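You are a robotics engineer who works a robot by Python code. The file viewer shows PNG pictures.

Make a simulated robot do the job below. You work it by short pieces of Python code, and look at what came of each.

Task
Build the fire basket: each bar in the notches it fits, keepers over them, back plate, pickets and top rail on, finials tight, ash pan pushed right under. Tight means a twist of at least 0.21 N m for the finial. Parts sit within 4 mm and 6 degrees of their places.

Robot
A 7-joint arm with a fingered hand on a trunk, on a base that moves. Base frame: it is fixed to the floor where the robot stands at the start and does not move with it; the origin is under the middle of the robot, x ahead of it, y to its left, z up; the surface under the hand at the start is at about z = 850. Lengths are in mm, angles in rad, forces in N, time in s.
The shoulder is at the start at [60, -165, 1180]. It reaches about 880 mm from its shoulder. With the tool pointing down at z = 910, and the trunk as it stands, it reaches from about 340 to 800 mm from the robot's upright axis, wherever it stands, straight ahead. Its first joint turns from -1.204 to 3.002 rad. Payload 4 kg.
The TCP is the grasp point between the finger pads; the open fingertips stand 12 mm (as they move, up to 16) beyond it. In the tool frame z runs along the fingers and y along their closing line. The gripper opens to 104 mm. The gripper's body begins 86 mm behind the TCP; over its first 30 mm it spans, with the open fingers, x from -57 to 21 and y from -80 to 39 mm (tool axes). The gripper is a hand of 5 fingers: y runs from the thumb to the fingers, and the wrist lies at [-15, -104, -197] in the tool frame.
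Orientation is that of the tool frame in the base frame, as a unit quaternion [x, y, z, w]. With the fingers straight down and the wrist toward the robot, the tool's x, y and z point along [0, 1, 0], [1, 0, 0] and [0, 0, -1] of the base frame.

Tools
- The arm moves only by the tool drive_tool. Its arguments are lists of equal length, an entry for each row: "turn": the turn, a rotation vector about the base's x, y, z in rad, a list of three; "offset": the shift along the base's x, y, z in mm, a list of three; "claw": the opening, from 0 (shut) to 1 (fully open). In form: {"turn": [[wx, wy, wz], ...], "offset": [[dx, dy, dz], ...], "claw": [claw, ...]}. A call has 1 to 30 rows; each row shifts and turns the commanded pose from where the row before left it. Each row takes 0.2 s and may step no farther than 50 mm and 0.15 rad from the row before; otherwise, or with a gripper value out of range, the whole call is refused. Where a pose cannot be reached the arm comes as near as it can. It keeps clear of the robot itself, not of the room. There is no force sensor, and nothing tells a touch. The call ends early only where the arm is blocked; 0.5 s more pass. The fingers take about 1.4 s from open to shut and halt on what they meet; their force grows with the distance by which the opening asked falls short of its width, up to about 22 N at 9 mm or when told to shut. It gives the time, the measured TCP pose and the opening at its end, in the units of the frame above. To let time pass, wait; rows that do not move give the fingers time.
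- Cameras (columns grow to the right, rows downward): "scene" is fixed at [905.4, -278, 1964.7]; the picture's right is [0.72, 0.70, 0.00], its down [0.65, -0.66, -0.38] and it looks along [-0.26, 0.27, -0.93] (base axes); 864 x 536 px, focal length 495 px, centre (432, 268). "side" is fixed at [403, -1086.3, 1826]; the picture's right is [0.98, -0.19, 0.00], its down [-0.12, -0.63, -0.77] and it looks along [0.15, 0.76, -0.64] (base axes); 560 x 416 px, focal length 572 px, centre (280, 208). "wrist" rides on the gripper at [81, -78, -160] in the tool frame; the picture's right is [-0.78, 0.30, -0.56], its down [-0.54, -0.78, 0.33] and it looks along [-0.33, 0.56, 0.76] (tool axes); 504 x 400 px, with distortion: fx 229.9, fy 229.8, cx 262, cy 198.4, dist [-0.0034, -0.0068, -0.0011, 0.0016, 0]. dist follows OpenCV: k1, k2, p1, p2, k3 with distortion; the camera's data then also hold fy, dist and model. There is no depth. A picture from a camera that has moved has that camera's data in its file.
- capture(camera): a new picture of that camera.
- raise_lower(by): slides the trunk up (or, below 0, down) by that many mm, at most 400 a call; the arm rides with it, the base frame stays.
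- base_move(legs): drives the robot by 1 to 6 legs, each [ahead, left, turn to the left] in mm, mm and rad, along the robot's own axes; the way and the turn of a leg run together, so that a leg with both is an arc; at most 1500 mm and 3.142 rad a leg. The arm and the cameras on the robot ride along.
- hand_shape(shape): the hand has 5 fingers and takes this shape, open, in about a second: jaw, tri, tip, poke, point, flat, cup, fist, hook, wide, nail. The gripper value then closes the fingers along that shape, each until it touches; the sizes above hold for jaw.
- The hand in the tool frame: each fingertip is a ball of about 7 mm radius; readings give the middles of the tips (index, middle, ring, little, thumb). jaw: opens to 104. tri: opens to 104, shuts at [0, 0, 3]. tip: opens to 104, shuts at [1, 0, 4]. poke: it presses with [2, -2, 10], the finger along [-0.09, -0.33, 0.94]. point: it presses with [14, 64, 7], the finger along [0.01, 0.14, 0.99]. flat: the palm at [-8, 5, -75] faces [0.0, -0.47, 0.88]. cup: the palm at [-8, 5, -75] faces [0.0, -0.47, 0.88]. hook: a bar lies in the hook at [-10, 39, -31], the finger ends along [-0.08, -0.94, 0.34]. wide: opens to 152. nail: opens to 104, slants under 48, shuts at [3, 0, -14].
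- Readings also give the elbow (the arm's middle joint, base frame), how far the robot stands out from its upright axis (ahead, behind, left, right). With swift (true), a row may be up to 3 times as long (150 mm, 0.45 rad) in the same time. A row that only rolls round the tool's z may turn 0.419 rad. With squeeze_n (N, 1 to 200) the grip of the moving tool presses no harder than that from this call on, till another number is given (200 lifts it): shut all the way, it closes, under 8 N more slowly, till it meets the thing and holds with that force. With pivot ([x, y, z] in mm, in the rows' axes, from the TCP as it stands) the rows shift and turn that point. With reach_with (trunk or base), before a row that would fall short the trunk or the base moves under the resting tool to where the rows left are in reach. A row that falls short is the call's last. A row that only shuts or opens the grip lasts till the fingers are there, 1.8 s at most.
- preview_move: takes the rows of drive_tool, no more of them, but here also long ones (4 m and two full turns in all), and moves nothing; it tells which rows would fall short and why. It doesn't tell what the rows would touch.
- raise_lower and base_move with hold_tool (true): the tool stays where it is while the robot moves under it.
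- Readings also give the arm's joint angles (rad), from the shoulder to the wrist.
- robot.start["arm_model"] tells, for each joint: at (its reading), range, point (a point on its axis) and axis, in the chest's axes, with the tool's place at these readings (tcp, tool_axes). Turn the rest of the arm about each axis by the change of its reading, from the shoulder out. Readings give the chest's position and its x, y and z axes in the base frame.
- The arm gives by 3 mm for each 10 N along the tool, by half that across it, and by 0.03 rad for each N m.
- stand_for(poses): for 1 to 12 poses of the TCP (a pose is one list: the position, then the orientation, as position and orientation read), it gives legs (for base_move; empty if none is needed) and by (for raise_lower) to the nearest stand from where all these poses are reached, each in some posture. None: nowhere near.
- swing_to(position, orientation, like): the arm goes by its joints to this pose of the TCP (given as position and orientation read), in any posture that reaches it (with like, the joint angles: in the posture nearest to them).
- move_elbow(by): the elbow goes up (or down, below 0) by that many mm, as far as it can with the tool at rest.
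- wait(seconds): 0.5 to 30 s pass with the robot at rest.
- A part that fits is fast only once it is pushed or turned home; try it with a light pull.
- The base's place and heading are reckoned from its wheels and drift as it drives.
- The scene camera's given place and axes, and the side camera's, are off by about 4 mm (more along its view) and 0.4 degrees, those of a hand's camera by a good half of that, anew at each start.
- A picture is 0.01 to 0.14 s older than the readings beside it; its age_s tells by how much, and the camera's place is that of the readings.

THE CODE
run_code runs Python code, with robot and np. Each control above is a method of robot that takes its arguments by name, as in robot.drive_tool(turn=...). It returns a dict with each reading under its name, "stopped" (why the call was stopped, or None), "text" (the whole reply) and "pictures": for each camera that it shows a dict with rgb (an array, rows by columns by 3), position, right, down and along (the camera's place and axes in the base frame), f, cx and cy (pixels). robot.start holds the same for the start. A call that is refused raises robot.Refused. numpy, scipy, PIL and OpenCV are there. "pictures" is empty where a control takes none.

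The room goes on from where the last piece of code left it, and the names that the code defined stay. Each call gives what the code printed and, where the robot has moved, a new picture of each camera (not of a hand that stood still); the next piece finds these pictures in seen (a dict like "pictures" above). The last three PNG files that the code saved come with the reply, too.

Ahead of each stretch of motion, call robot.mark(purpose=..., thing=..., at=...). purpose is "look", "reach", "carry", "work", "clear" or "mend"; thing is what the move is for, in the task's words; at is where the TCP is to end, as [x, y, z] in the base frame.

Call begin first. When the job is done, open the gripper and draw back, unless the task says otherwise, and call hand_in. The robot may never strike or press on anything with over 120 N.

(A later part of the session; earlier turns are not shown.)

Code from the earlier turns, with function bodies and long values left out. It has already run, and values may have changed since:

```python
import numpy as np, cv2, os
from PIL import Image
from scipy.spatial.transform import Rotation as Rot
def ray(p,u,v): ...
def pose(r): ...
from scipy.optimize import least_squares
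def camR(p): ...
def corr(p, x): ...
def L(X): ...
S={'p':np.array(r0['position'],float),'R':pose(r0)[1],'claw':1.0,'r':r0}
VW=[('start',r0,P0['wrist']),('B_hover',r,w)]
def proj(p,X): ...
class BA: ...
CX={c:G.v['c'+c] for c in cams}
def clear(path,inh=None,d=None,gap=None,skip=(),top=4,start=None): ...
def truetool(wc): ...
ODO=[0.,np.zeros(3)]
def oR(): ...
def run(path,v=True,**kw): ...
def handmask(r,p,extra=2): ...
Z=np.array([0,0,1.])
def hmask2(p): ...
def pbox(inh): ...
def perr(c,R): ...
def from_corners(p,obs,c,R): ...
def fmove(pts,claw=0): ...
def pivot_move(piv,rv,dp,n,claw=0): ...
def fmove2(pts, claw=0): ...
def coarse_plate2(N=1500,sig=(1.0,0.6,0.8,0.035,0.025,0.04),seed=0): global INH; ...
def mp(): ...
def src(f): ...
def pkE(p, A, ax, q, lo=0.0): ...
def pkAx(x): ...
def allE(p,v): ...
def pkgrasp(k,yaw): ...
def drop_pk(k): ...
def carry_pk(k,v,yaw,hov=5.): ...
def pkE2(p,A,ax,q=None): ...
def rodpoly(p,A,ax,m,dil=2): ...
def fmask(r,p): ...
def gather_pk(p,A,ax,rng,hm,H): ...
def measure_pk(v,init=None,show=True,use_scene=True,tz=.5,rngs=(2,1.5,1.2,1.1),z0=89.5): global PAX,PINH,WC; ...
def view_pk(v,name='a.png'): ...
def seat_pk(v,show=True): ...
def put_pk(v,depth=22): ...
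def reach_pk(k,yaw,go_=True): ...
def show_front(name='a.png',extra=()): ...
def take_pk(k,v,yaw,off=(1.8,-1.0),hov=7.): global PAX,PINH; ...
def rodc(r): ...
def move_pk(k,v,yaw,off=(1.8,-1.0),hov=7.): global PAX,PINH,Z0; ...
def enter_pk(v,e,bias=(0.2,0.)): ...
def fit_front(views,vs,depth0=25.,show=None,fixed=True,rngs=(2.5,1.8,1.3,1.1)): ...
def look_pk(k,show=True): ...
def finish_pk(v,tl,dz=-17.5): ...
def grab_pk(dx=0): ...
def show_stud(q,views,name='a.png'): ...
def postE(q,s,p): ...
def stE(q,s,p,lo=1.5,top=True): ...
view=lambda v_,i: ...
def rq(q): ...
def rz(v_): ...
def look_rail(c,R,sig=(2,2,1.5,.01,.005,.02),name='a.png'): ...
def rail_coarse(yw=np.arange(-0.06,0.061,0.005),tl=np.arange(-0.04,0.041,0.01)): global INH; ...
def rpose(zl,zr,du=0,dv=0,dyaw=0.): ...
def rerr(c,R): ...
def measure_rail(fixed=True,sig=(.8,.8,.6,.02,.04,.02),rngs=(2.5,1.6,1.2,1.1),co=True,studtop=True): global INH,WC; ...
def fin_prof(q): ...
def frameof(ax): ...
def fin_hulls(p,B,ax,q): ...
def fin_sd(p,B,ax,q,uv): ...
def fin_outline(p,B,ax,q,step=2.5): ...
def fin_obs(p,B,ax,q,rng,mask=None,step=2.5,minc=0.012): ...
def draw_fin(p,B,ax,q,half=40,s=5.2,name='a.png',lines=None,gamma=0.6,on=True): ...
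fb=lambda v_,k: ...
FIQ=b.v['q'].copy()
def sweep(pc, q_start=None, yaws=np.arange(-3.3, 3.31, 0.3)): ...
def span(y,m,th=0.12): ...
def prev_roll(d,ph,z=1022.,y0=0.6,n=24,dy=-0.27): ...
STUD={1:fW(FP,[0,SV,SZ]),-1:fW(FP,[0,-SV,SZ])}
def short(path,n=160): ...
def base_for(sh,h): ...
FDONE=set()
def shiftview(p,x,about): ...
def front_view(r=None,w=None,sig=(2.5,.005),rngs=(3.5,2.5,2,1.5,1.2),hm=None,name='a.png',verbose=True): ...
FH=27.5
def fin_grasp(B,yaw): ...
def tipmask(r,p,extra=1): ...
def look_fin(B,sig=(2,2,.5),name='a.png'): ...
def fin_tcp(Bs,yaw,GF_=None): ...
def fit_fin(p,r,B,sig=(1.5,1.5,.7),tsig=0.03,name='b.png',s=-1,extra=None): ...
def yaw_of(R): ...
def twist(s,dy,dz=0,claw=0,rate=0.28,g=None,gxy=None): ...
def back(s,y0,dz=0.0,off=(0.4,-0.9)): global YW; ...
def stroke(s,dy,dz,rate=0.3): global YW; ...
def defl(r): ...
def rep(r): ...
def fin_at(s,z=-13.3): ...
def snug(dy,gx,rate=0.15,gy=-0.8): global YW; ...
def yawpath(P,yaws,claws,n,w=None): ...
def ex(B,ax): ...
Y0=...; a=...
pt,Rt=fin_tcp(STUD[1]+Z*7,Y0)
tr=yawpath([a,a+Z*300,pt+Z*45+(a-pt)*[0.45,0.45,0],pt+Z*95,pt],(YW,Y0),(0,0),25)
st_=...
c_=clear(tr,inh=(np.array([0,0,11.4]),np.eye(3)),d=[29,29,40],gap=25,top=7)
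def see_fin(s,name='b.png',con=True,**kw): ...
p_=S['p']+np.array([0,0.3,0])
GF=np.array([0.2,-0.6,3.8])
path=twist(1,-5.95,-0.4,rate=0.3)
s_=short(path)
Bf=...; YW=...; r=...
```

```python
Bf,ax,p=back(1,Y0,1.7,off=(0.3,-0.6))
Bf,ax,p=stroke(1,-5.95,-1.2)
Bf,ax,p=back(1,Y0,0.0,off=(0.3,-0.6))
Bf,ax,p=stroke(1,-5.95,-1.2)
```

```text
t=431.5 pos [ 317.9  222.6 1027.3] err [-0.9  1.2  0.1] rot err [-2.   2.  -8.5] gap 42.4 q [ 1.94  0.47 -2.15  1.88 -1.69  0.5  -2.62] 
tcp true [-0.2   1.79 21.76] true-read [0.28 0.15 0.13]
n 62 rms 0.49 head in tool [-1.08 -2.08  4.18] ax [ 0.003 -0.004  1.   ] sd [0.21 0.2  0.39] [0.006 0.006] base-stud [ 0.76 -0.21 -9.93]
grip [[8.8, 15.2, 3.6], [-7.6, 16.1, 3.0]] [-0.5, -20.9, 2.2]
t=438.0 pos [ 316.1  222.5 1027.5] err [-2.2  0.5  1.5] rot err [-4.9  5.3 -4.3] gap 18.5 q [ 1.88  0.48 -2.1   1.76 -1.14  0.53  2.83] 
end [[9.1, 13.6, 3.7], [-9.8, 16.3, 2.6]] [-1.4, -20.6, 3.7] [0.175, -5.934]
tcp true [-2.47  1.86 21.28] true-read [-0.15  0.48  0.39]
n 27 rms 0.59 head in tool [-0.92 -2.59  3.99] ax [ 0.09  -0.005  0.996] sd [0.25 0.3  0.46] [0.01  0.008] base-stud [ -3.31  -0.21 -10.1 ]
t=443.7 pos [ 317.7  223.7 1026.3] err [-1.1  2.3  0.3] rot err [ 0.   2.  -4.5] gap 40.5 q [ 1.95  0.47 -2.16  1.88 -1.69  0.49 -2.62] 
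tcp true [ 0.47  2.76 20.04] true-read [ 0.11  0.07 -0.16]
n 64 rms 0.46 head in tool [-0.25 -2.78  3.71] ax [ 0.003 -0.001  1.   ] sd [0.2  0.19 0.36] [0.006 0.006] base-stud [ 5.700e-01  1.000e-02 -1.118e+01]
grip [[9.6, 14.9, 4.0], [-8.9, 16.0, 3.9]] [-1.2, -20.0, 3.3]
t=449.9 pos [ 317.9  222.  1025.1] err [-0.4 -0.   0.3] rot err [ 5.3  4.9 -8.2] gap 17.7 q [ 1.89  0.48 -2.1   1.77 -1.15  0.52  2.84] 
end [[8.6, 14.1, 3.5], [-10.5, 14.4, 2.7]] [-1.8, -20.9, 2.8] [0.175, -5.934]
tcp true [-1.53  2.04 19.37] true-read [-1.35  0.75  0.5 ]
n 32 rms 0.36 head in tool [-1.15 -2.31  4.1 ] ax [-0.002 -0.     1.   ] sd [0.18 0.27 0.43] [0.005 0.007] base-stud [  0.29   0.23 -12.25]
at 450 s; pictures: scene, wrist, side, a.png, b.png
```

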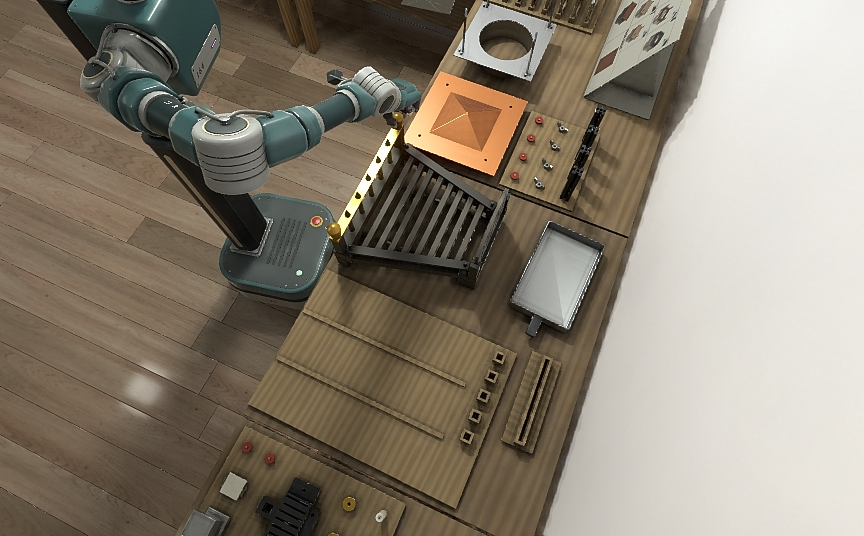

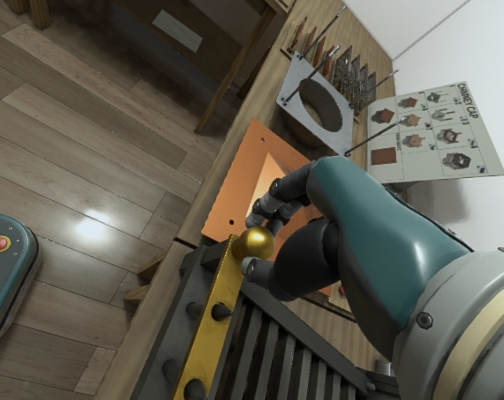

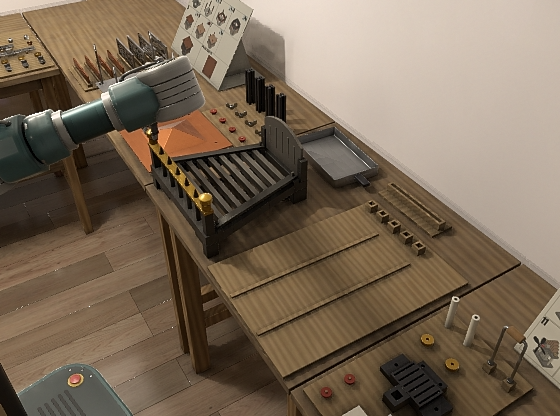

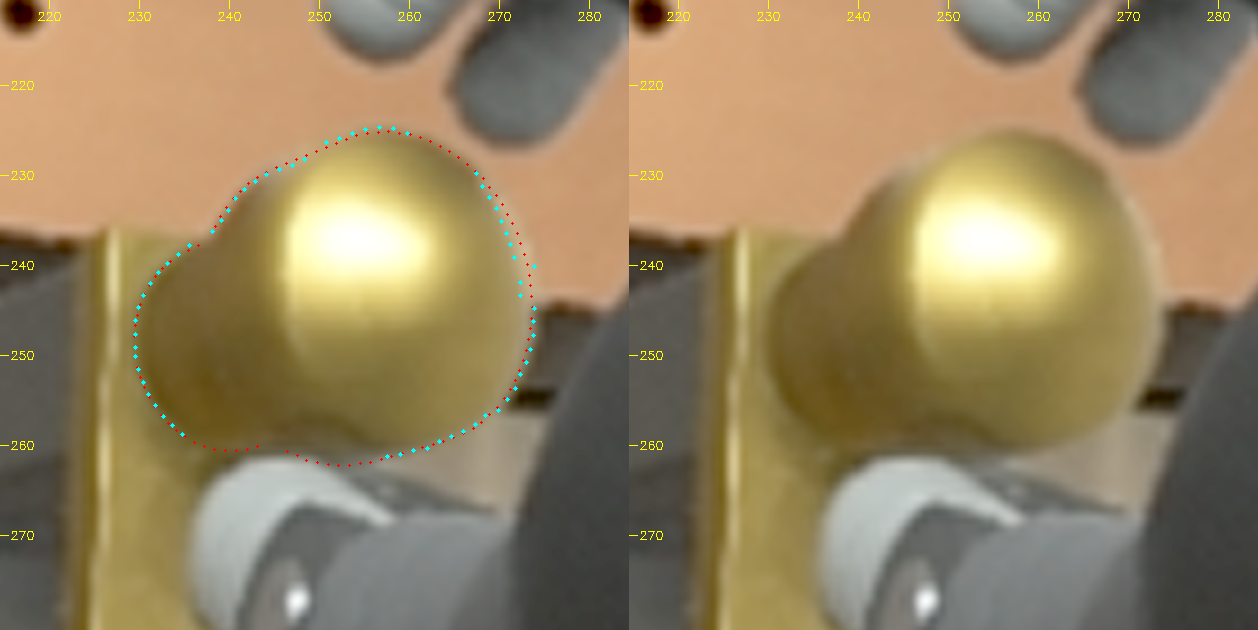

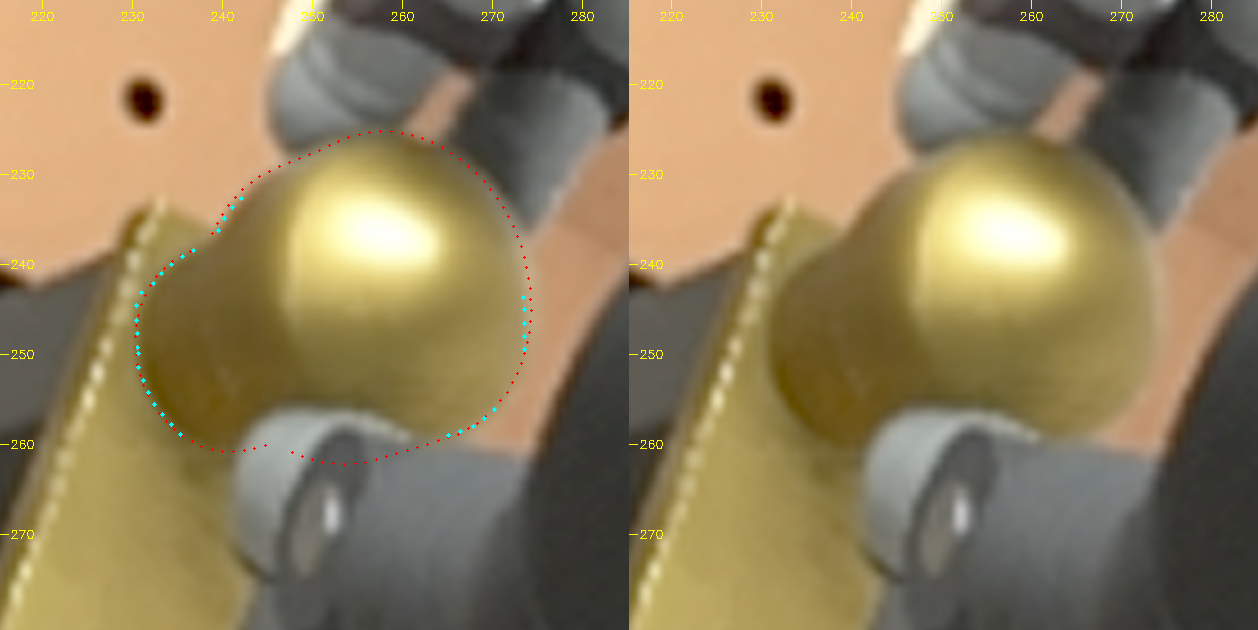

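```python
Bf,ax,p=back(1,Y0,0.0,off=(0.3,-0.8))
GT=np.array([-1.6,-0.8,3.8])
r=run([(S['p'],S['R'],0.0)],v=False); rep(r)
for dy in (-4.2,-0.9,-0.85):
    r=run(twist(1,dy,dy*0.19,rate=0.3,g=GF if dy<-2 else GT)); YW+=dy; print(round(YW-Y0,2)); rep(r)
    if defl(r)>3.5: break
g=fin_at(1)
```

```text
t=455.7 pos [ 317.1  222.3 1024.9] err [-1.7  1.1  0.1] rot err [  0.    0.  -10.5] gap 39.8 q [ 1.95  0.46 -2.16  1.89 -1.71  0.49 -2.6 ] 
tcp true [-0.9   2.44 17.93] true-read [ 0.33  0.18 -0.51]
n 55 rms 0.42 head in tool [-1.8  -2.46  3.45] ax [-0.001 -0.008  1.   ] sd [0.22 0.21 0.39] [0.006 0.007] base-stud [  0.88   0.16 -13.01]
   tips [[9.2, 15.8, 3.6], [-8.7, 16.8, 4.9]] [-0.7, -22.0, 2.9] defl 0.95 err tool [1.4 0.7 0.1]
t=460.6 pos [ 317.5  220.3 1023.5] err [-0.2 -1.  -0.5] rot err [ -8.9   0.6 -11.9] gap 17.8 q [ 1.58  0.08 -1.75  1.01 -0.92  1.79  1.02] 
-4.2
   tips [[8.7, 15.3, 3.0], [-10.4, 16.1, 3.7]] [1.2, -20.5, 2.7] defl -2.05 err tool [0.8 0.6 0.5]
t=461.9 pos [ 316.1  221.1 1022.9] err [-0.8  0.9 -0.9] rot err [ 0.  0. -8.] gap 18.7 q [ 1.6   0.38 -1.75  1.38 -0.88  1.21  1.79] 
-5.1
   tips [[9.0, 13.2, 3.1], [-8.5, 17.0, 3.8]] [-3.0, -20.3, 2.9] defl 3.25 err tool [-0.5  1.1  0.9]
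t=463.2 pos [ 317.1  222.  1022.2] err [ 0.6  0.4 -1.5] rot err [ -0.3   2.  -14.5] gap 18.2 q [ 1.88  0.48 -2.1   1.77 -1.18  0.52  2.87] 
-5.95
   tips [[10.3, 13.6, 2.7], [-8.5, 17.0, 3.8]] [-3.0, -20.3, 2.9] defl 3.9 err tool [-0.7  0.2  1.5]
   head in tool [-1.9 -3.   2.3] shift [ 1.2 -0.8 -0.1] angles [ 36. -18.  -4.] r [20.6 21.  17.3]
at 463 s; pictures: scene, wrist, side, a.png, b.png
```

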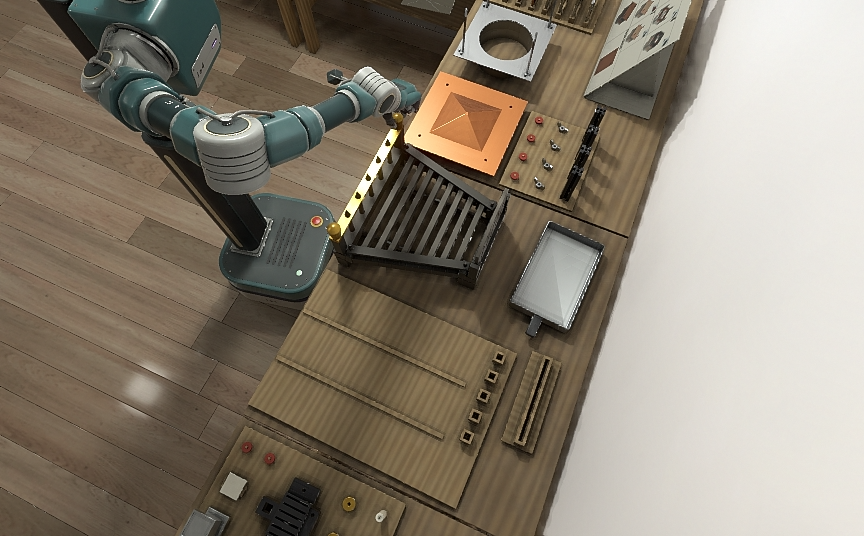

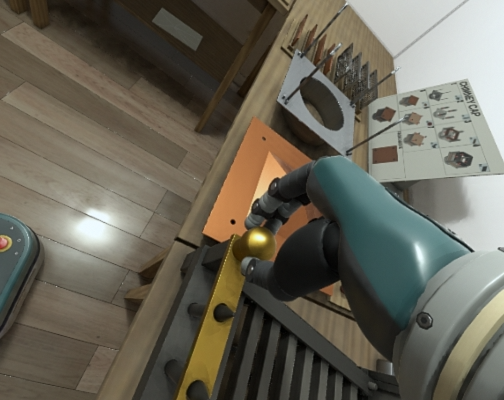

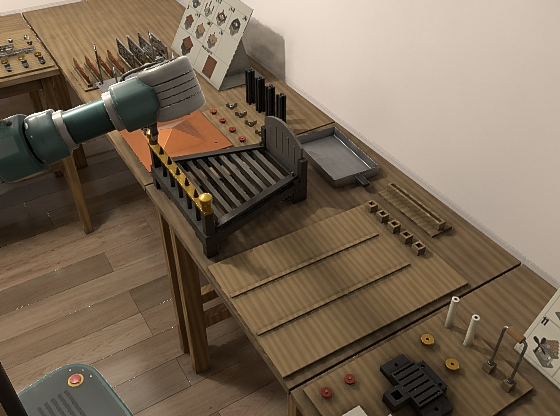

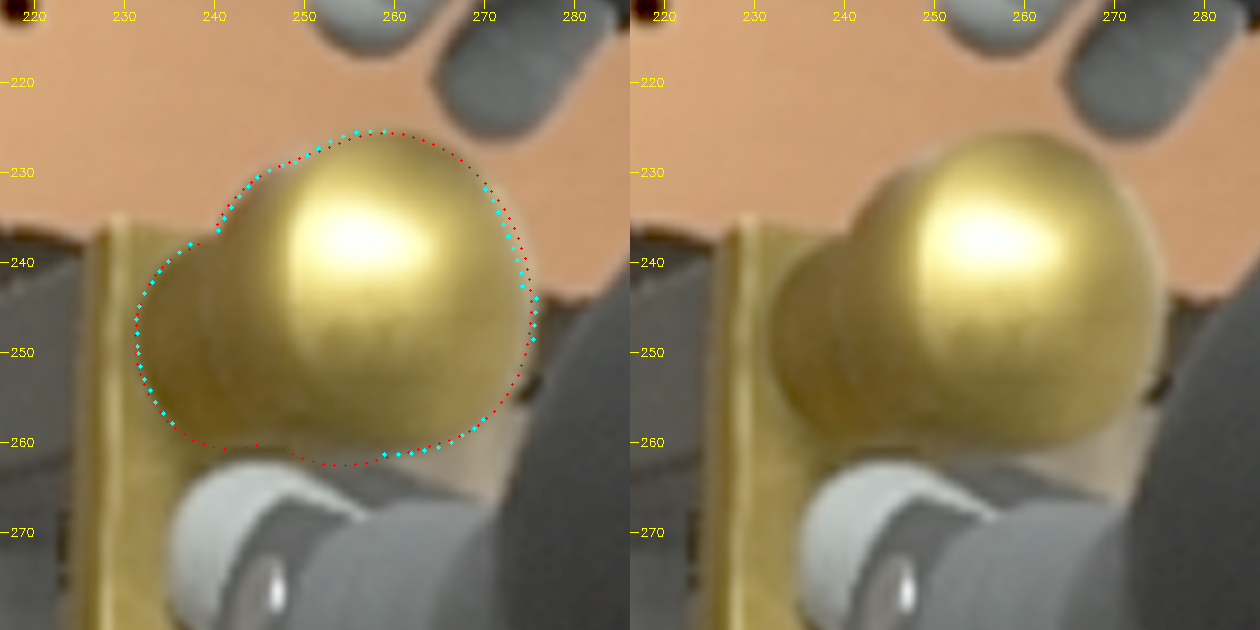

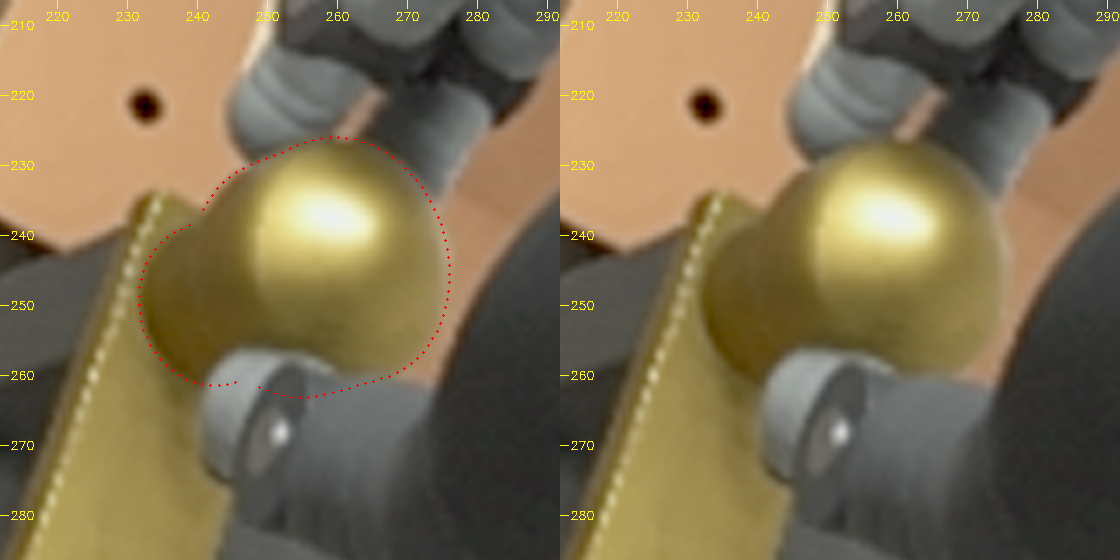

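```python
Bf,ax,p=back(1,Y0,0.2,off=(0.3,-1.2))
AXY=STUD[1][:2]+[0.7,-0.4]; GT=np.array([-1.6,-0.2,3.8])
r=run([(S['p'],S['R'],0.0)],v=False); rep(r)
for dy in (-0.7,-0.7,-0.7,-0.7,-0.7,-0.7):
    r=run(twist(1,dy,-0.08,rate=0.3,g=GT,gxy=AXY)); YW+=dy; print(round(YW-Y0,2)); rep(r)
    if r['fingertips'][4][0]<-4.5 or abs(defl(r))>5 or np.linalg.norm((pose(r)[0]-S['p'])[:2])>3: break
g=fin_at(1)
```

```text
t=469.2 pos [ 317.5  222.6 1022.7] err [-1.3  1.8 -1.2] rot err [ -6.    0.  -10.5] gap 39.5 q [ 1.94  0.47 -2.15  1.89 -1.72  0.5  -2.6 ] 
tcp true [-0.76  1.75 16.31] true-read [ 0.17  0.1  -0.06]
n 59 rms 0.47 head in tool [-1.93 -1.68  3.49] ax [ 0.001 -0.001  1.   ] sd [0.21 0.2  0.39] [0.006 0.006] base-stud [  1.11   0.05 -14.67]
   tips [[9.3, 16.1, 3.7], [-9.1, 16.7, 3.3]] [0.8, -20.5, 3.1] defl -0.7 err tool [1.5 0.  2.7]
t=471.9 pos [ 318.7  222.3 1021.8] err [ 0.8  0.1 -2. ] rot err [ 5.1  2.4 -7.5] gap 19.2 q [ 1.88  0.38 -2.05  1.99 -2.17  1.01 -1.56] 
-0.7
   tips [[9.0, 15.1, 4.0], [-7.7, 18.3, 4.1]] [-1.2, -19.6, 3.2] defl 1.85 err tool [-0.5  0.6  2. ]
t=473.0 pos [ 318.4  223.1 1021.4] err [-0.5  0.5 -2.3] rot err [ 1.5 -1.3 -3.2] gap 19.5 q [ 1.86  0.18 -2.    1.86 -1.98  1.46 -0.98] 
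-1.4
   tips [[7.9, 15.8, 3.9], [-9.7, 18.1, 4.0]] [-0.7, -19.2, 2.7] defl -0.2 err tool [ 0.6 -0.4  2.3]
t=474.1 pos [ 319.7  223.1 1023. ] err [-0.3  0.9 -0.6] rot err [ -0.8  -2.7 -10.2] gap 19.6 q [ 1.78  0.02 -1.94  1.57 -1.68  1.78 -0.53] 
-2.1
   tips [[9.3, 16.0, 3.7], [-9.7, 18.1, 4.0]] [0.2, -19.2, 2.2] defl -0.4 err tool [ 0.6 -0.7  0.6]
t=475.2 pos [ 321.1  221.7 1022.5] err [ 0.5  0.4 -1. ] rot err [-2.  -0.3 -6.8] gap 19.0 q [ 1.64 -0.04 -1.8   1.24 -1.48  2.01 -0.08] 
-2.8
   tips [[9.3, 16.0, 3.7], [-10.7, 19.0, 4.1]] [-1.7, -19.5, 2.5] defl 1.0 err tool [ 0.6 -0.2  1. ]
t=476.4 pos [ 322.1  219.1 1021.2] err [ 1.7 -1.1 -2.3] rot err [-7.  -4.8 -2.2] gap 18.7 q [ 1.61 -0.04 -1.8   1.01 -1.17  2.    0.43] 
-3.5
   tips [[9.4, 13.5, 2.5], [-9.0, 18.0, 4.6]] [-6.3, -17.4, 2.5] defl 6.5 err tool [2.  0.4 2.3]
   head in tool [-2.4 -0.1  1.7] shift [-0.2 -0.3 -0.2] angles [ 41. -20. -13.] r [18.  19.3 17.7]
at 476 s; pictures: scene, wrist, side, a.png, b.png
```

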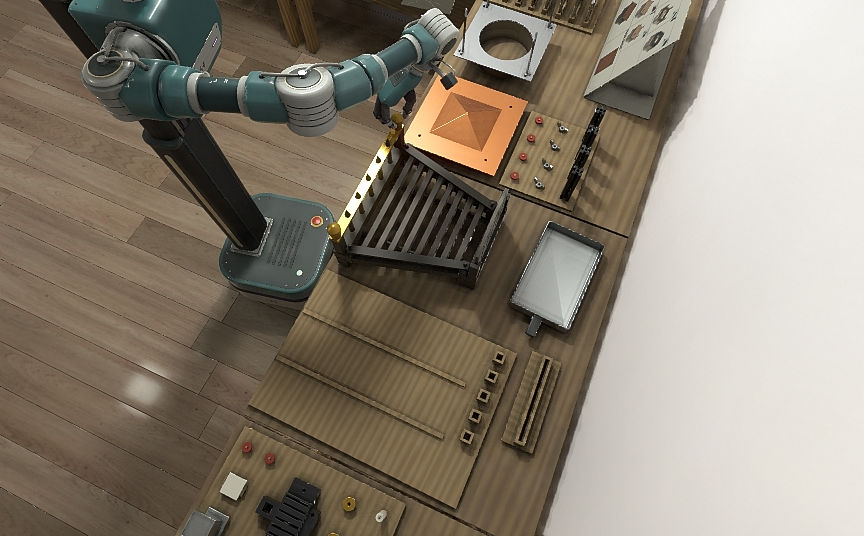

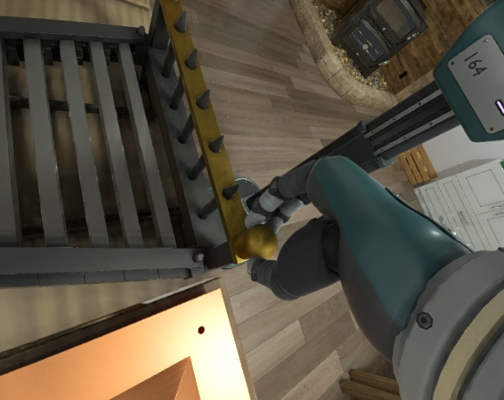

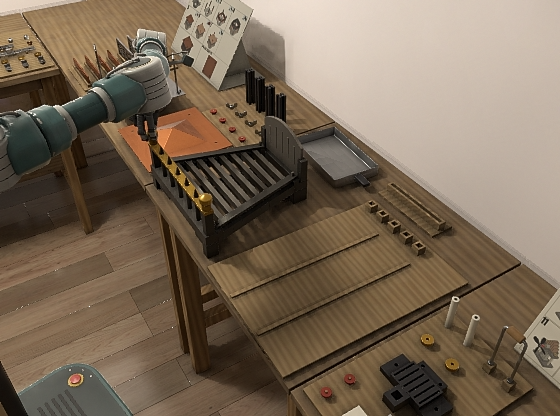

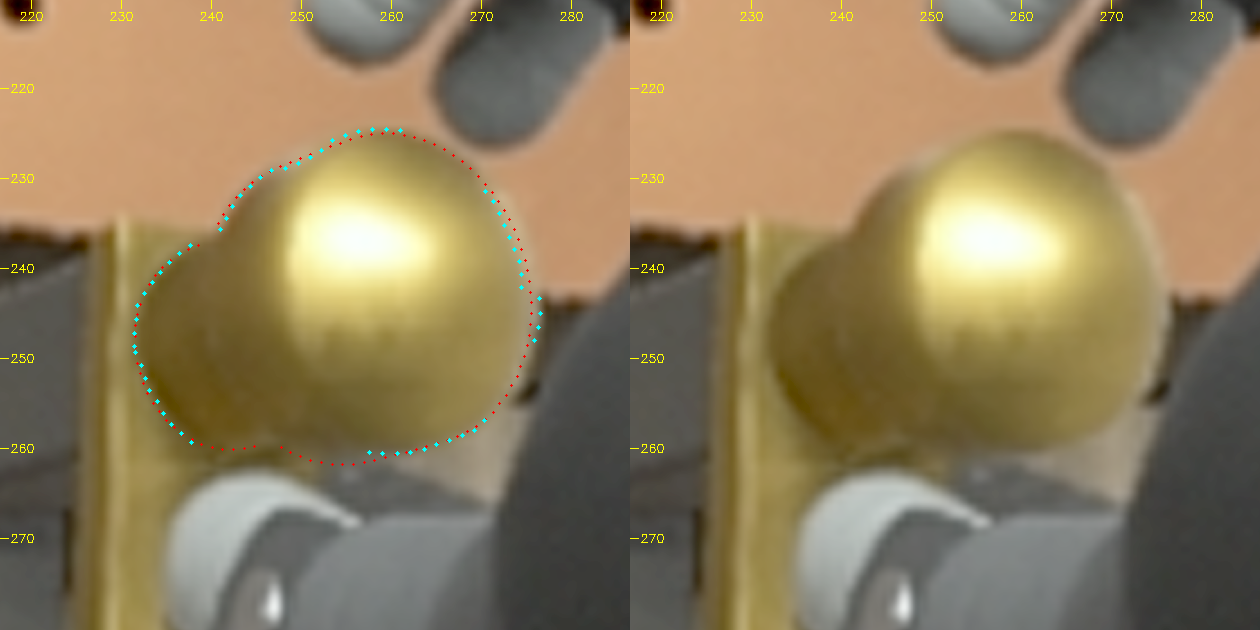

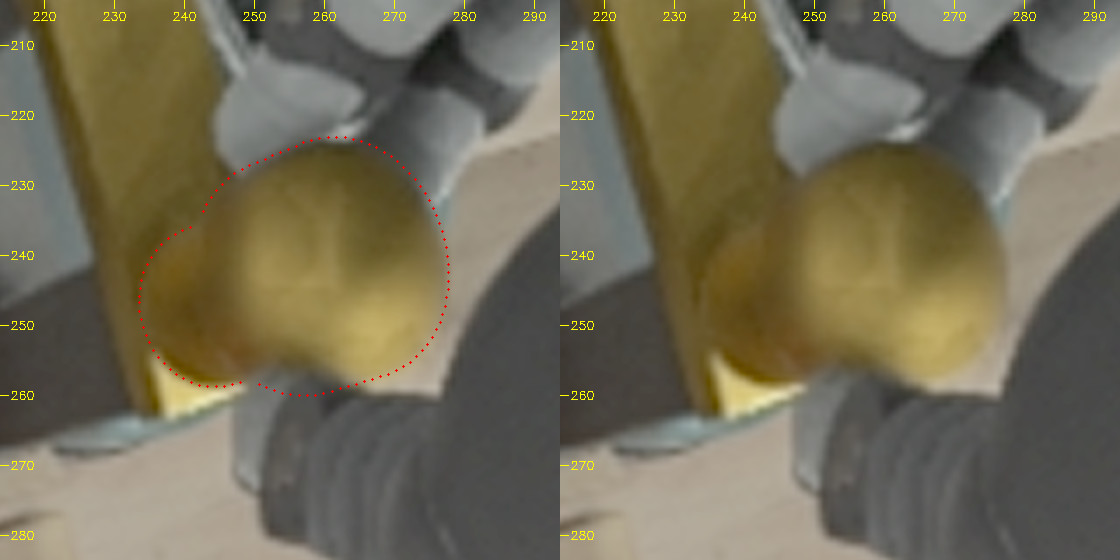

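```python
i0=len(VW)-1
r=snug(-0.25,-1.2,gy=-0.2); g=fin_at(1)
```

```text
t=477.2 pos [ 313.8  224.4 1022.4] err [-6.   4.3 -1.1] rot err [-3.9  7.5  6.6] gap 17.7 q [ 1.58 -0.02 -1.76  0.97 -1.08  1.96  0.63] 
   tips [[10.3, 18.0, 4.2], [-9.6, 11.7, 3.0]] [-1.9, -17.9, 2.2] defl 2.25 err tool [-7.4 -0.   1.1]
   head in tool [ 6.2 -1.2  2. ] shift [-0.1  0.1 -0.1] angles [ 12. -51. -26.] r [19.7 20.4 18.5]
at 477 s; pictures: scene, wrist, side, b.png
```

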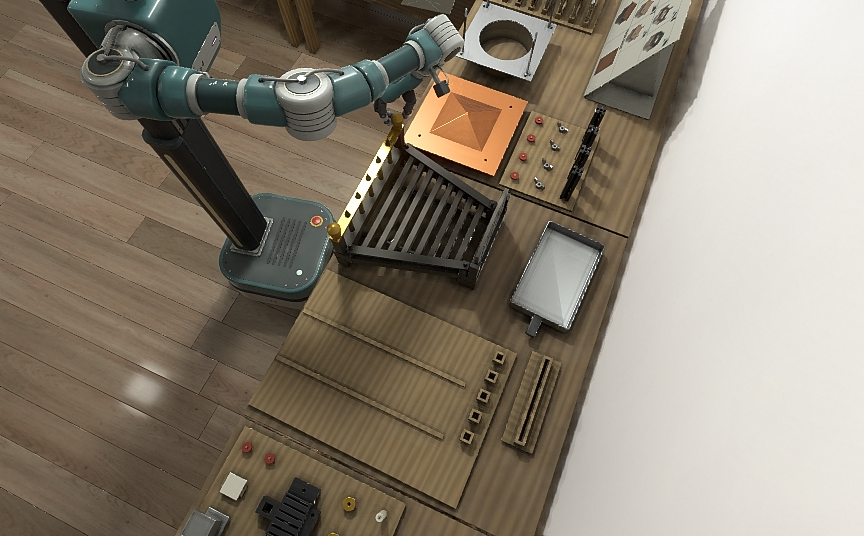

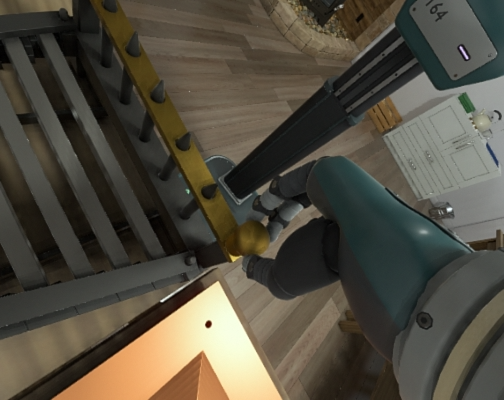

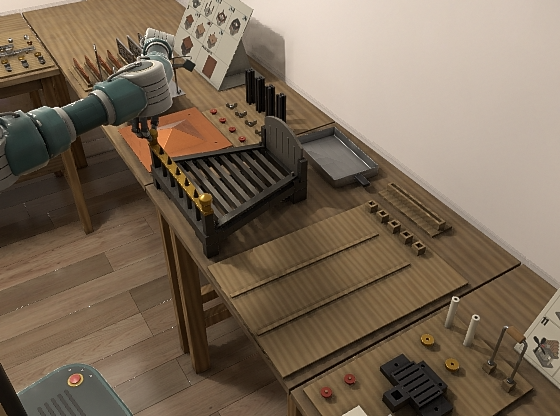

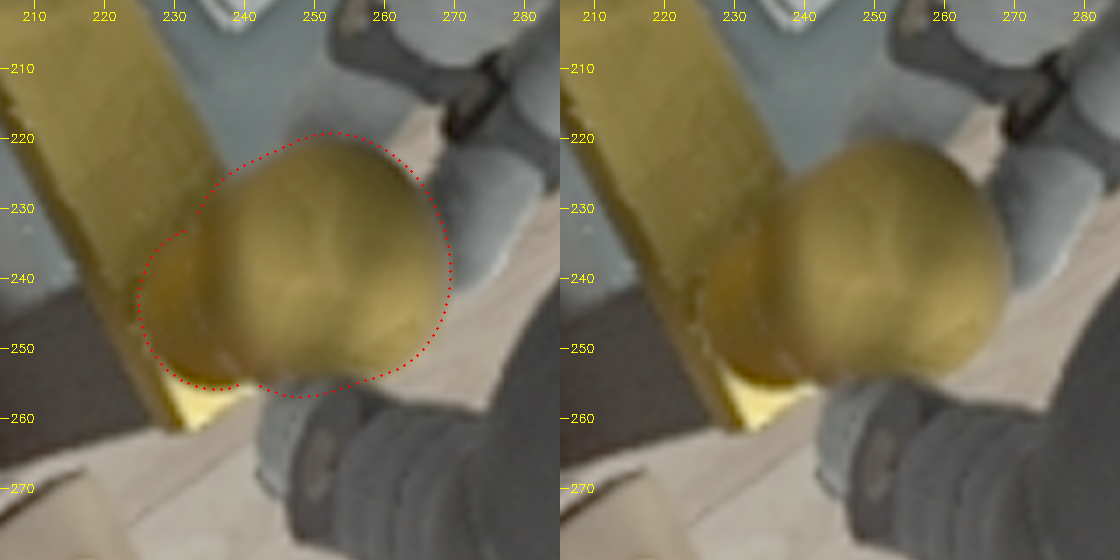

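```python
iL=len(VW)-1
r=run([(S['p'],S['R'],0.40)]); rep(r); g=fin_at(1); iU=len(VW)-1
def relrot(i,j,verbose=True):
    """camera turn from view i to view j by far features, world axes (mrad)"""
    a,b=VW[i][2],VW[j][2]; pa,pb=corr(a,CX['wrist']),corr(b,CX['wrist'])
    ga=cv2.cvtColor(a['rgb'],cv2.COLOR_RGB2GRAY); gb=cv2.cvtColor(b['rgb'],cv2.COLOR_RGB2GRAY)
    m=(~cv2.dilate(handmask(VW[i][1],pa).astype(np.uint8),np.ones((25,25),np.uint8)).astype(bool)).astype(np.uint8)*255
    f=cv2.goodFeaturesToTrack(ga,400,0.01,6,mask=m); f2,st,er=cv2.calcOpticalFlowPyrLK(ga,gb,f,None,winSize=(15,15),maxLevel=4); f3,st2,_=cv2.calcOpticalFlowPyrLK(gb,ga,f2,None,winSize=(15,15),maxLevel=4)
    ok=(st[:,0]>0)&(st2[:,0]>0)&(np.linalg.norm(f3-f,axis=2)[:,0]<0.15); f=f[ok,0]; f2=f2[ok,0]
    da=np.array([ray(pa,*x) for x in f]); db=np.array([ray(pb,*x) for x in f2]); da/=np.linalg.norm(da,axis=1)[:,None]; db/=np.linalg.norm(db,axis=1)[:,None]
    t=np.where(da[:,2]<-0.2,-pa['position'][2]/np.minimum(da[:,2],-0.2),4000); X=pa['position']+da*t[:,None]
    Lx=np.array([L(x) for x in pa['position']+da*((850-pa['position'][2])/np.minimum(da[:,2],-0.05))[:,None]]); far=(Lx[:,0]<250)
    d0=X-pb['position']; d0/=np.linalg.norm(d0,axis=1)[:,None]
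    sol=least_squares(lambda w:(Rot.from_rotvec(w).apply(db[far])-d0[far]).ravel(),np.zeros(3),loss='soft_l1',f_scale=5e-4)
    dR=Rot.from_rotvec(sol.x).as_matrix()@camR(pb)@camR(pa).T; rv=Rot.from_matrix(dR).as_rotvec()*1000
    if verbose: print('features',far.sum(),'rms mrad',(np.median(np.abs(sol.fun))*1000).round(2),'turn',rv.round(2))
    return rv
from scipy.optimize import least_squares
relrot(iL,iU)
```

```text
t=478.9 pos [ 319.   221.2 1022.6] err [-0.8  1.1 -0.9] rot err [-0.1  6.3 -6.1] gap 42.5 q [ 1.61 -0.02 -1.82  0.97 -1.03  1.93  0.62] 
   tips [[8.8, 27.9, 4.4], [-8.3, 28.1, 4.0]] [0.6, -29.6, 2.4] defl -0.35 err tool [-1.3 -0.4  0.9]
   head in tool [ 0.7 -0.4  2.8] shift [ 0.2  0.2 -0.4] angles [ 16. -17.  -0.] r [29.5 29.9 29.2]
Traceback (most recent call last):
  File "code262", line 19, in <module>
    relrot(iL,iU)
    ~~~~~~^^^^^^^
  File "code262", line 11, in relrot
    t=np.where(da[:,2]<-0.2,-pa['position'][2]/np.minimum(da[:,2],-0.2),4000); X=pa['position']+da*t[:,None]
               ~~^^^^^
IndexError: index 2 is out of bounds for axis 1 with size 2
at 479 s; pictures: scene, wrist, side, b.png
```

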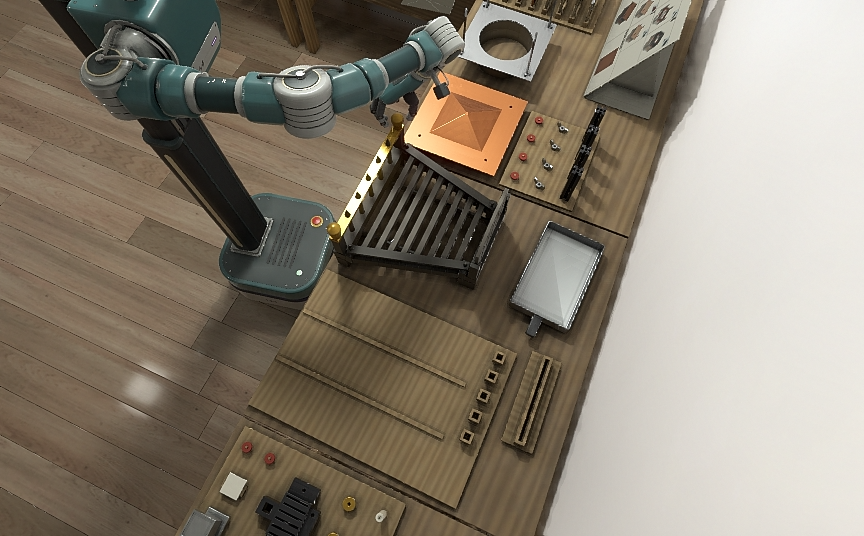

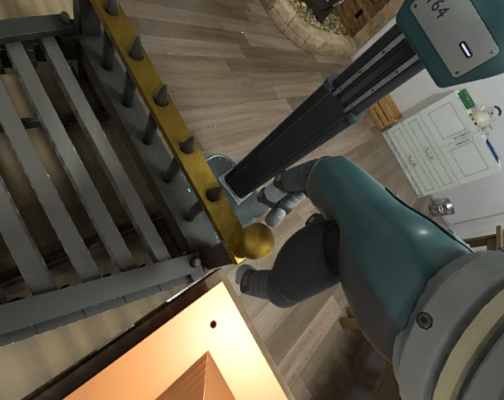

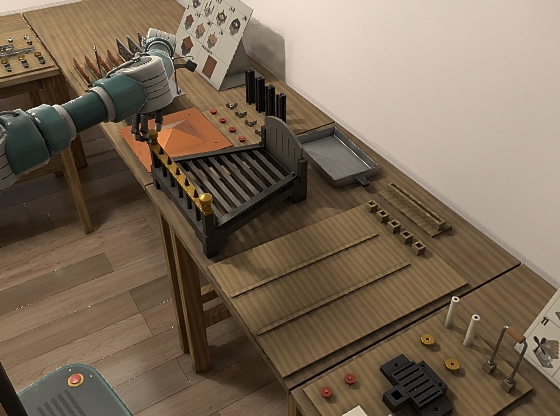

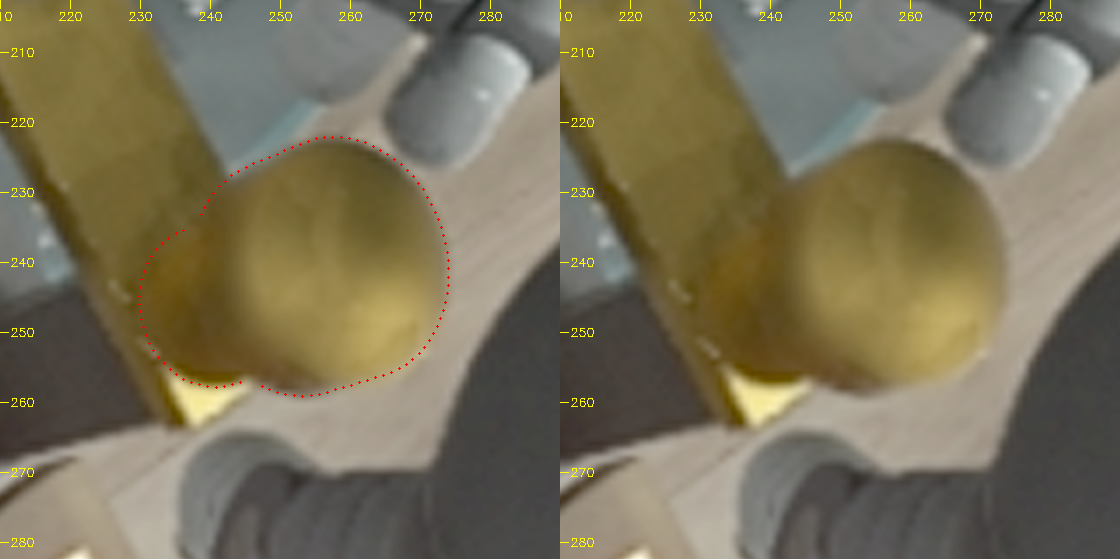

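```python
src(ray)
def topview(i,s,R_=13,res=0.1,dxy=None):
    nm,r_,w=VW[i]; p=corr(w,CX['wrist']); B=STUD[s]+Z*-13.3; hm=tipmask(r_,p); b=BA(); b.add('t',np.zeros(3),[1.5,1.5,0.3])
    for rng in (3,2,1.5,1.2):
        O=fin_obs(p,B+b.v['t'],Z,FIQ,rng,hm,step=1.5); b.solve(lambda v:[fin_sd(p,B+v['t'],Z,FIQ,O[:,:2])/0.4],nfev=6)
    B=B+b.v['t']; g=np.arange(-R_,R_,res); X,Y=np.meshgrid(g,-g); rr=np.hypot(X,Y); zz=np.interp(rr,[0,5,8.95,12,14.4],[40,39.6,38.7,36.7,34.2])
    uv=proj(p,np.c_[X.ravel(),Y.ravel(),zz.ravel()]+B).reshape(*X.shape,2).astype(np.float32)
    im=cv2.remap(w['rgb'].astype(np.float32),uv[...,0],uv[...,1],cv2.INTER_CUBIC).mean(2); return im
def hp(im,s1=4,s2=18): l=np.log(im+5); return cv2.GaussianBlur(l,(0,0),s1)-cv2.GaussianBlur(l,(0,0),s2)
ims=[topview(i,1) for i in (i0,iL,iU)]
Image.fromarray(np.vstack([np.hstack([np.clip(x*1.4,0,255) for x in ims]),np.hstack([np.clip(128+hp(x)*2500,0,255) for x in ims])]).astype(np.uint8)).resize((1170,780)).save('a.png')
```

```text
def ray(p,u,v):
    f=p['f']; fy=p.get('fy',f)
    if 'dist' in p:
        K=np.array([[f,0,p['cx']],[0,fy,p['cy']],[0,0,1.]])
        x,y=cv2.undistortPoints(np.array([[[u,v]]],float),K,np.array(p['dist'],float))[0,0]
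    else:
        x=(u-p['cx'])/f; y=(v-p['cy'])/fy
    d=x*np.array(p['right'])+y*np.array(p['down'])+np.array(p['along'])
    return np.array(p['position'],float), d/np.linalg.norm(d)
at 479 s; pictures: a.png
```

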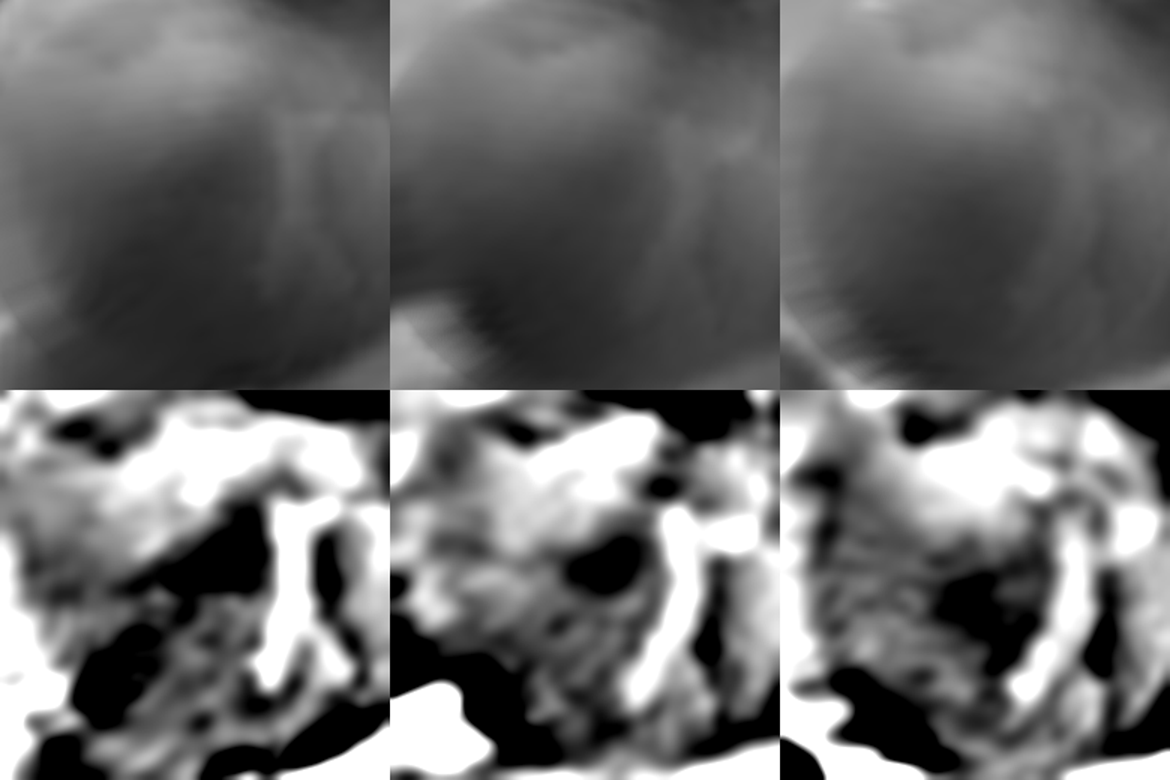

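```python
def relrot(i,j,verbose=True):
    a,b=VW[i][2],VW[j][2]; pa,pb=corr(a,CX['wrist']),corr(b,CX['wrist'])
    ga=cv2.cvtColor(a['rgb'],cv2.COLOR_RGB2GRAY); gb=cv2.cvtColor(b['rgb'],cv2.COLOR_RGB2GRAY)
    m=(~cv2.dilate(handmask(VW[i][1],pa).astype(np.uint8),np.ones((25,25),np.uint8)).astype(bool)).astype(np.uint8)*255
    f=cv2.goodFeaturesToTrack(ga,500,0.005,6,mask=m); da=np.array([ray(pa,*x)[1] for x in f[:,0]])
    Lx=np.array([L(x) for x in pa['position']+da*((850-pa['position'][2])/np.minimum(da[:,2],-0.05))[:,None]])
    t=np.where(da[:,2]<-0.25,-pa['position'][2]/np.minimum(da[:,2],-0.25),4000); X=pa['position']+da*t[:,None]
    f0=proj(pb,X).astype(np.float32)[:,None]; H,_=cv2.findHomography(f[Lx[:,0]<250],f0[Lx[:,0]<250]); gw=cv2.warpPerspective(gb,H,gb.shape[::-1],flags=cv2.INTER_CUBIC|cv2.WARP_INVERSE_MAP)
    gw=np.clip(gw*(ga[m>0].mean()/max(1,gw[(m>0)&(gw>0)].mean())),0,255).astype(np.uint8)
    f2,st,er=cv2.calcOpticalFlowPyrLK(ga,gw,f,None,winSize=(15,15),maxLevel=2); f3,st2,_=cv2.calcOpticalFlowPyrLK(gw,ga,f2,None,winSize=(15,15),maxLevel=2)
    ok=(st[:,0]>0)&(st2[:,0]>0)&(np.linalg.norm(f3-f,axis=2)[:,0]<0.15)&(Lx[:,0]<250); f2=cv2.perspectiveTransform(f2,H)[ok,0]
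    db=np.array([ray(pb,*x)[1] for x in f2]); d0=X[ok]-pb['position']; d0/=np.linalg.norm(d0,axis=1)[:,None]
    sol=least_squares(lambda w:(Rot.from_rotvec(w).apply(db)-d0).ravel(),np.zeros(3),loss='cauchy',f_scale=1e-3)
    dR=Rot.from_rotvec(sol.x).as_matrix()@camR(pb)@camR(pa).T; rv=Rot.from_matrix(dR).as_rotvec()*1000
    if verbose: print('   features',ok.sum(),'med mrad',(np.median(np.abs(sol.fun))*1000).round(2),'turn',rv.round(2))
    return rv
relrot(iL,iU)
p_=np.r_[AXY,S['p'][2]]-S['R']@np.array([-1.6,-0.2,0])
r=run([(p_,S['R'],0)]); rep(r); g=fin_at(1); j0=len(VW)-1; relrot(iU,j0)
r=snug(-0.3,-2.4,gy=-0.2); g=fin_at(1); j1=len(VW)-1; relrot(j0,j1)
```

```text
features 117 med mrad 0.36 turn [  1.78  -4.28 -12.68]
t=480.6 pos [ 318.5  220.9 1022. ] err [-1.7  1.  -1.5] rot err [-2.6  5.  -6.1] gap 21.8 q [ 1.61 -0.02 -1.82  0.97 -1.03  1.93  0.62] 
   tips [[9.6, 16.0, 4.6], [-8.7, 15.5, 3.4]] [-0.3, -19.5, 3.5] defl 0.75 err tool [-2.   0.1  1.5]
   head in tool [ 0.8 -1.2  2.4] shift [ 1.   0.4 -0.2] angles [ 27. -30.  -3.] r [19.3 19.2 18.3]
   features 185 med mrad 0.15 turn [-0.98 -0.05 -0.23]
t=481.5 pos [ 319.2  219.4 1022.1] err [-1.1  0.5 -1.4] rot err [-1.8  0.9 -4.2] gap 19.5 q [ 1.6   0.05 -1.79  0.99 -0.94  1.84  0.87] 
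   tips [[10.5, 13.8, 4.0], [-10.5, 16.4, 3.0]] [-6.2, -19.2, 2.5] defl 6.2 err tool [-1.   0.6  1.4]
   head in tool [-1.5 -0.7  2.1] shift [-0.1  0.5 -0.3] angles [ 40. -28. -14.] r [18.8 19.4 19.1]
   features 53 med mrad 0.38 turn [  -1.36   -6.05 -298.56]
at 481 s; pictures: scene, wrist, side, b.png
```

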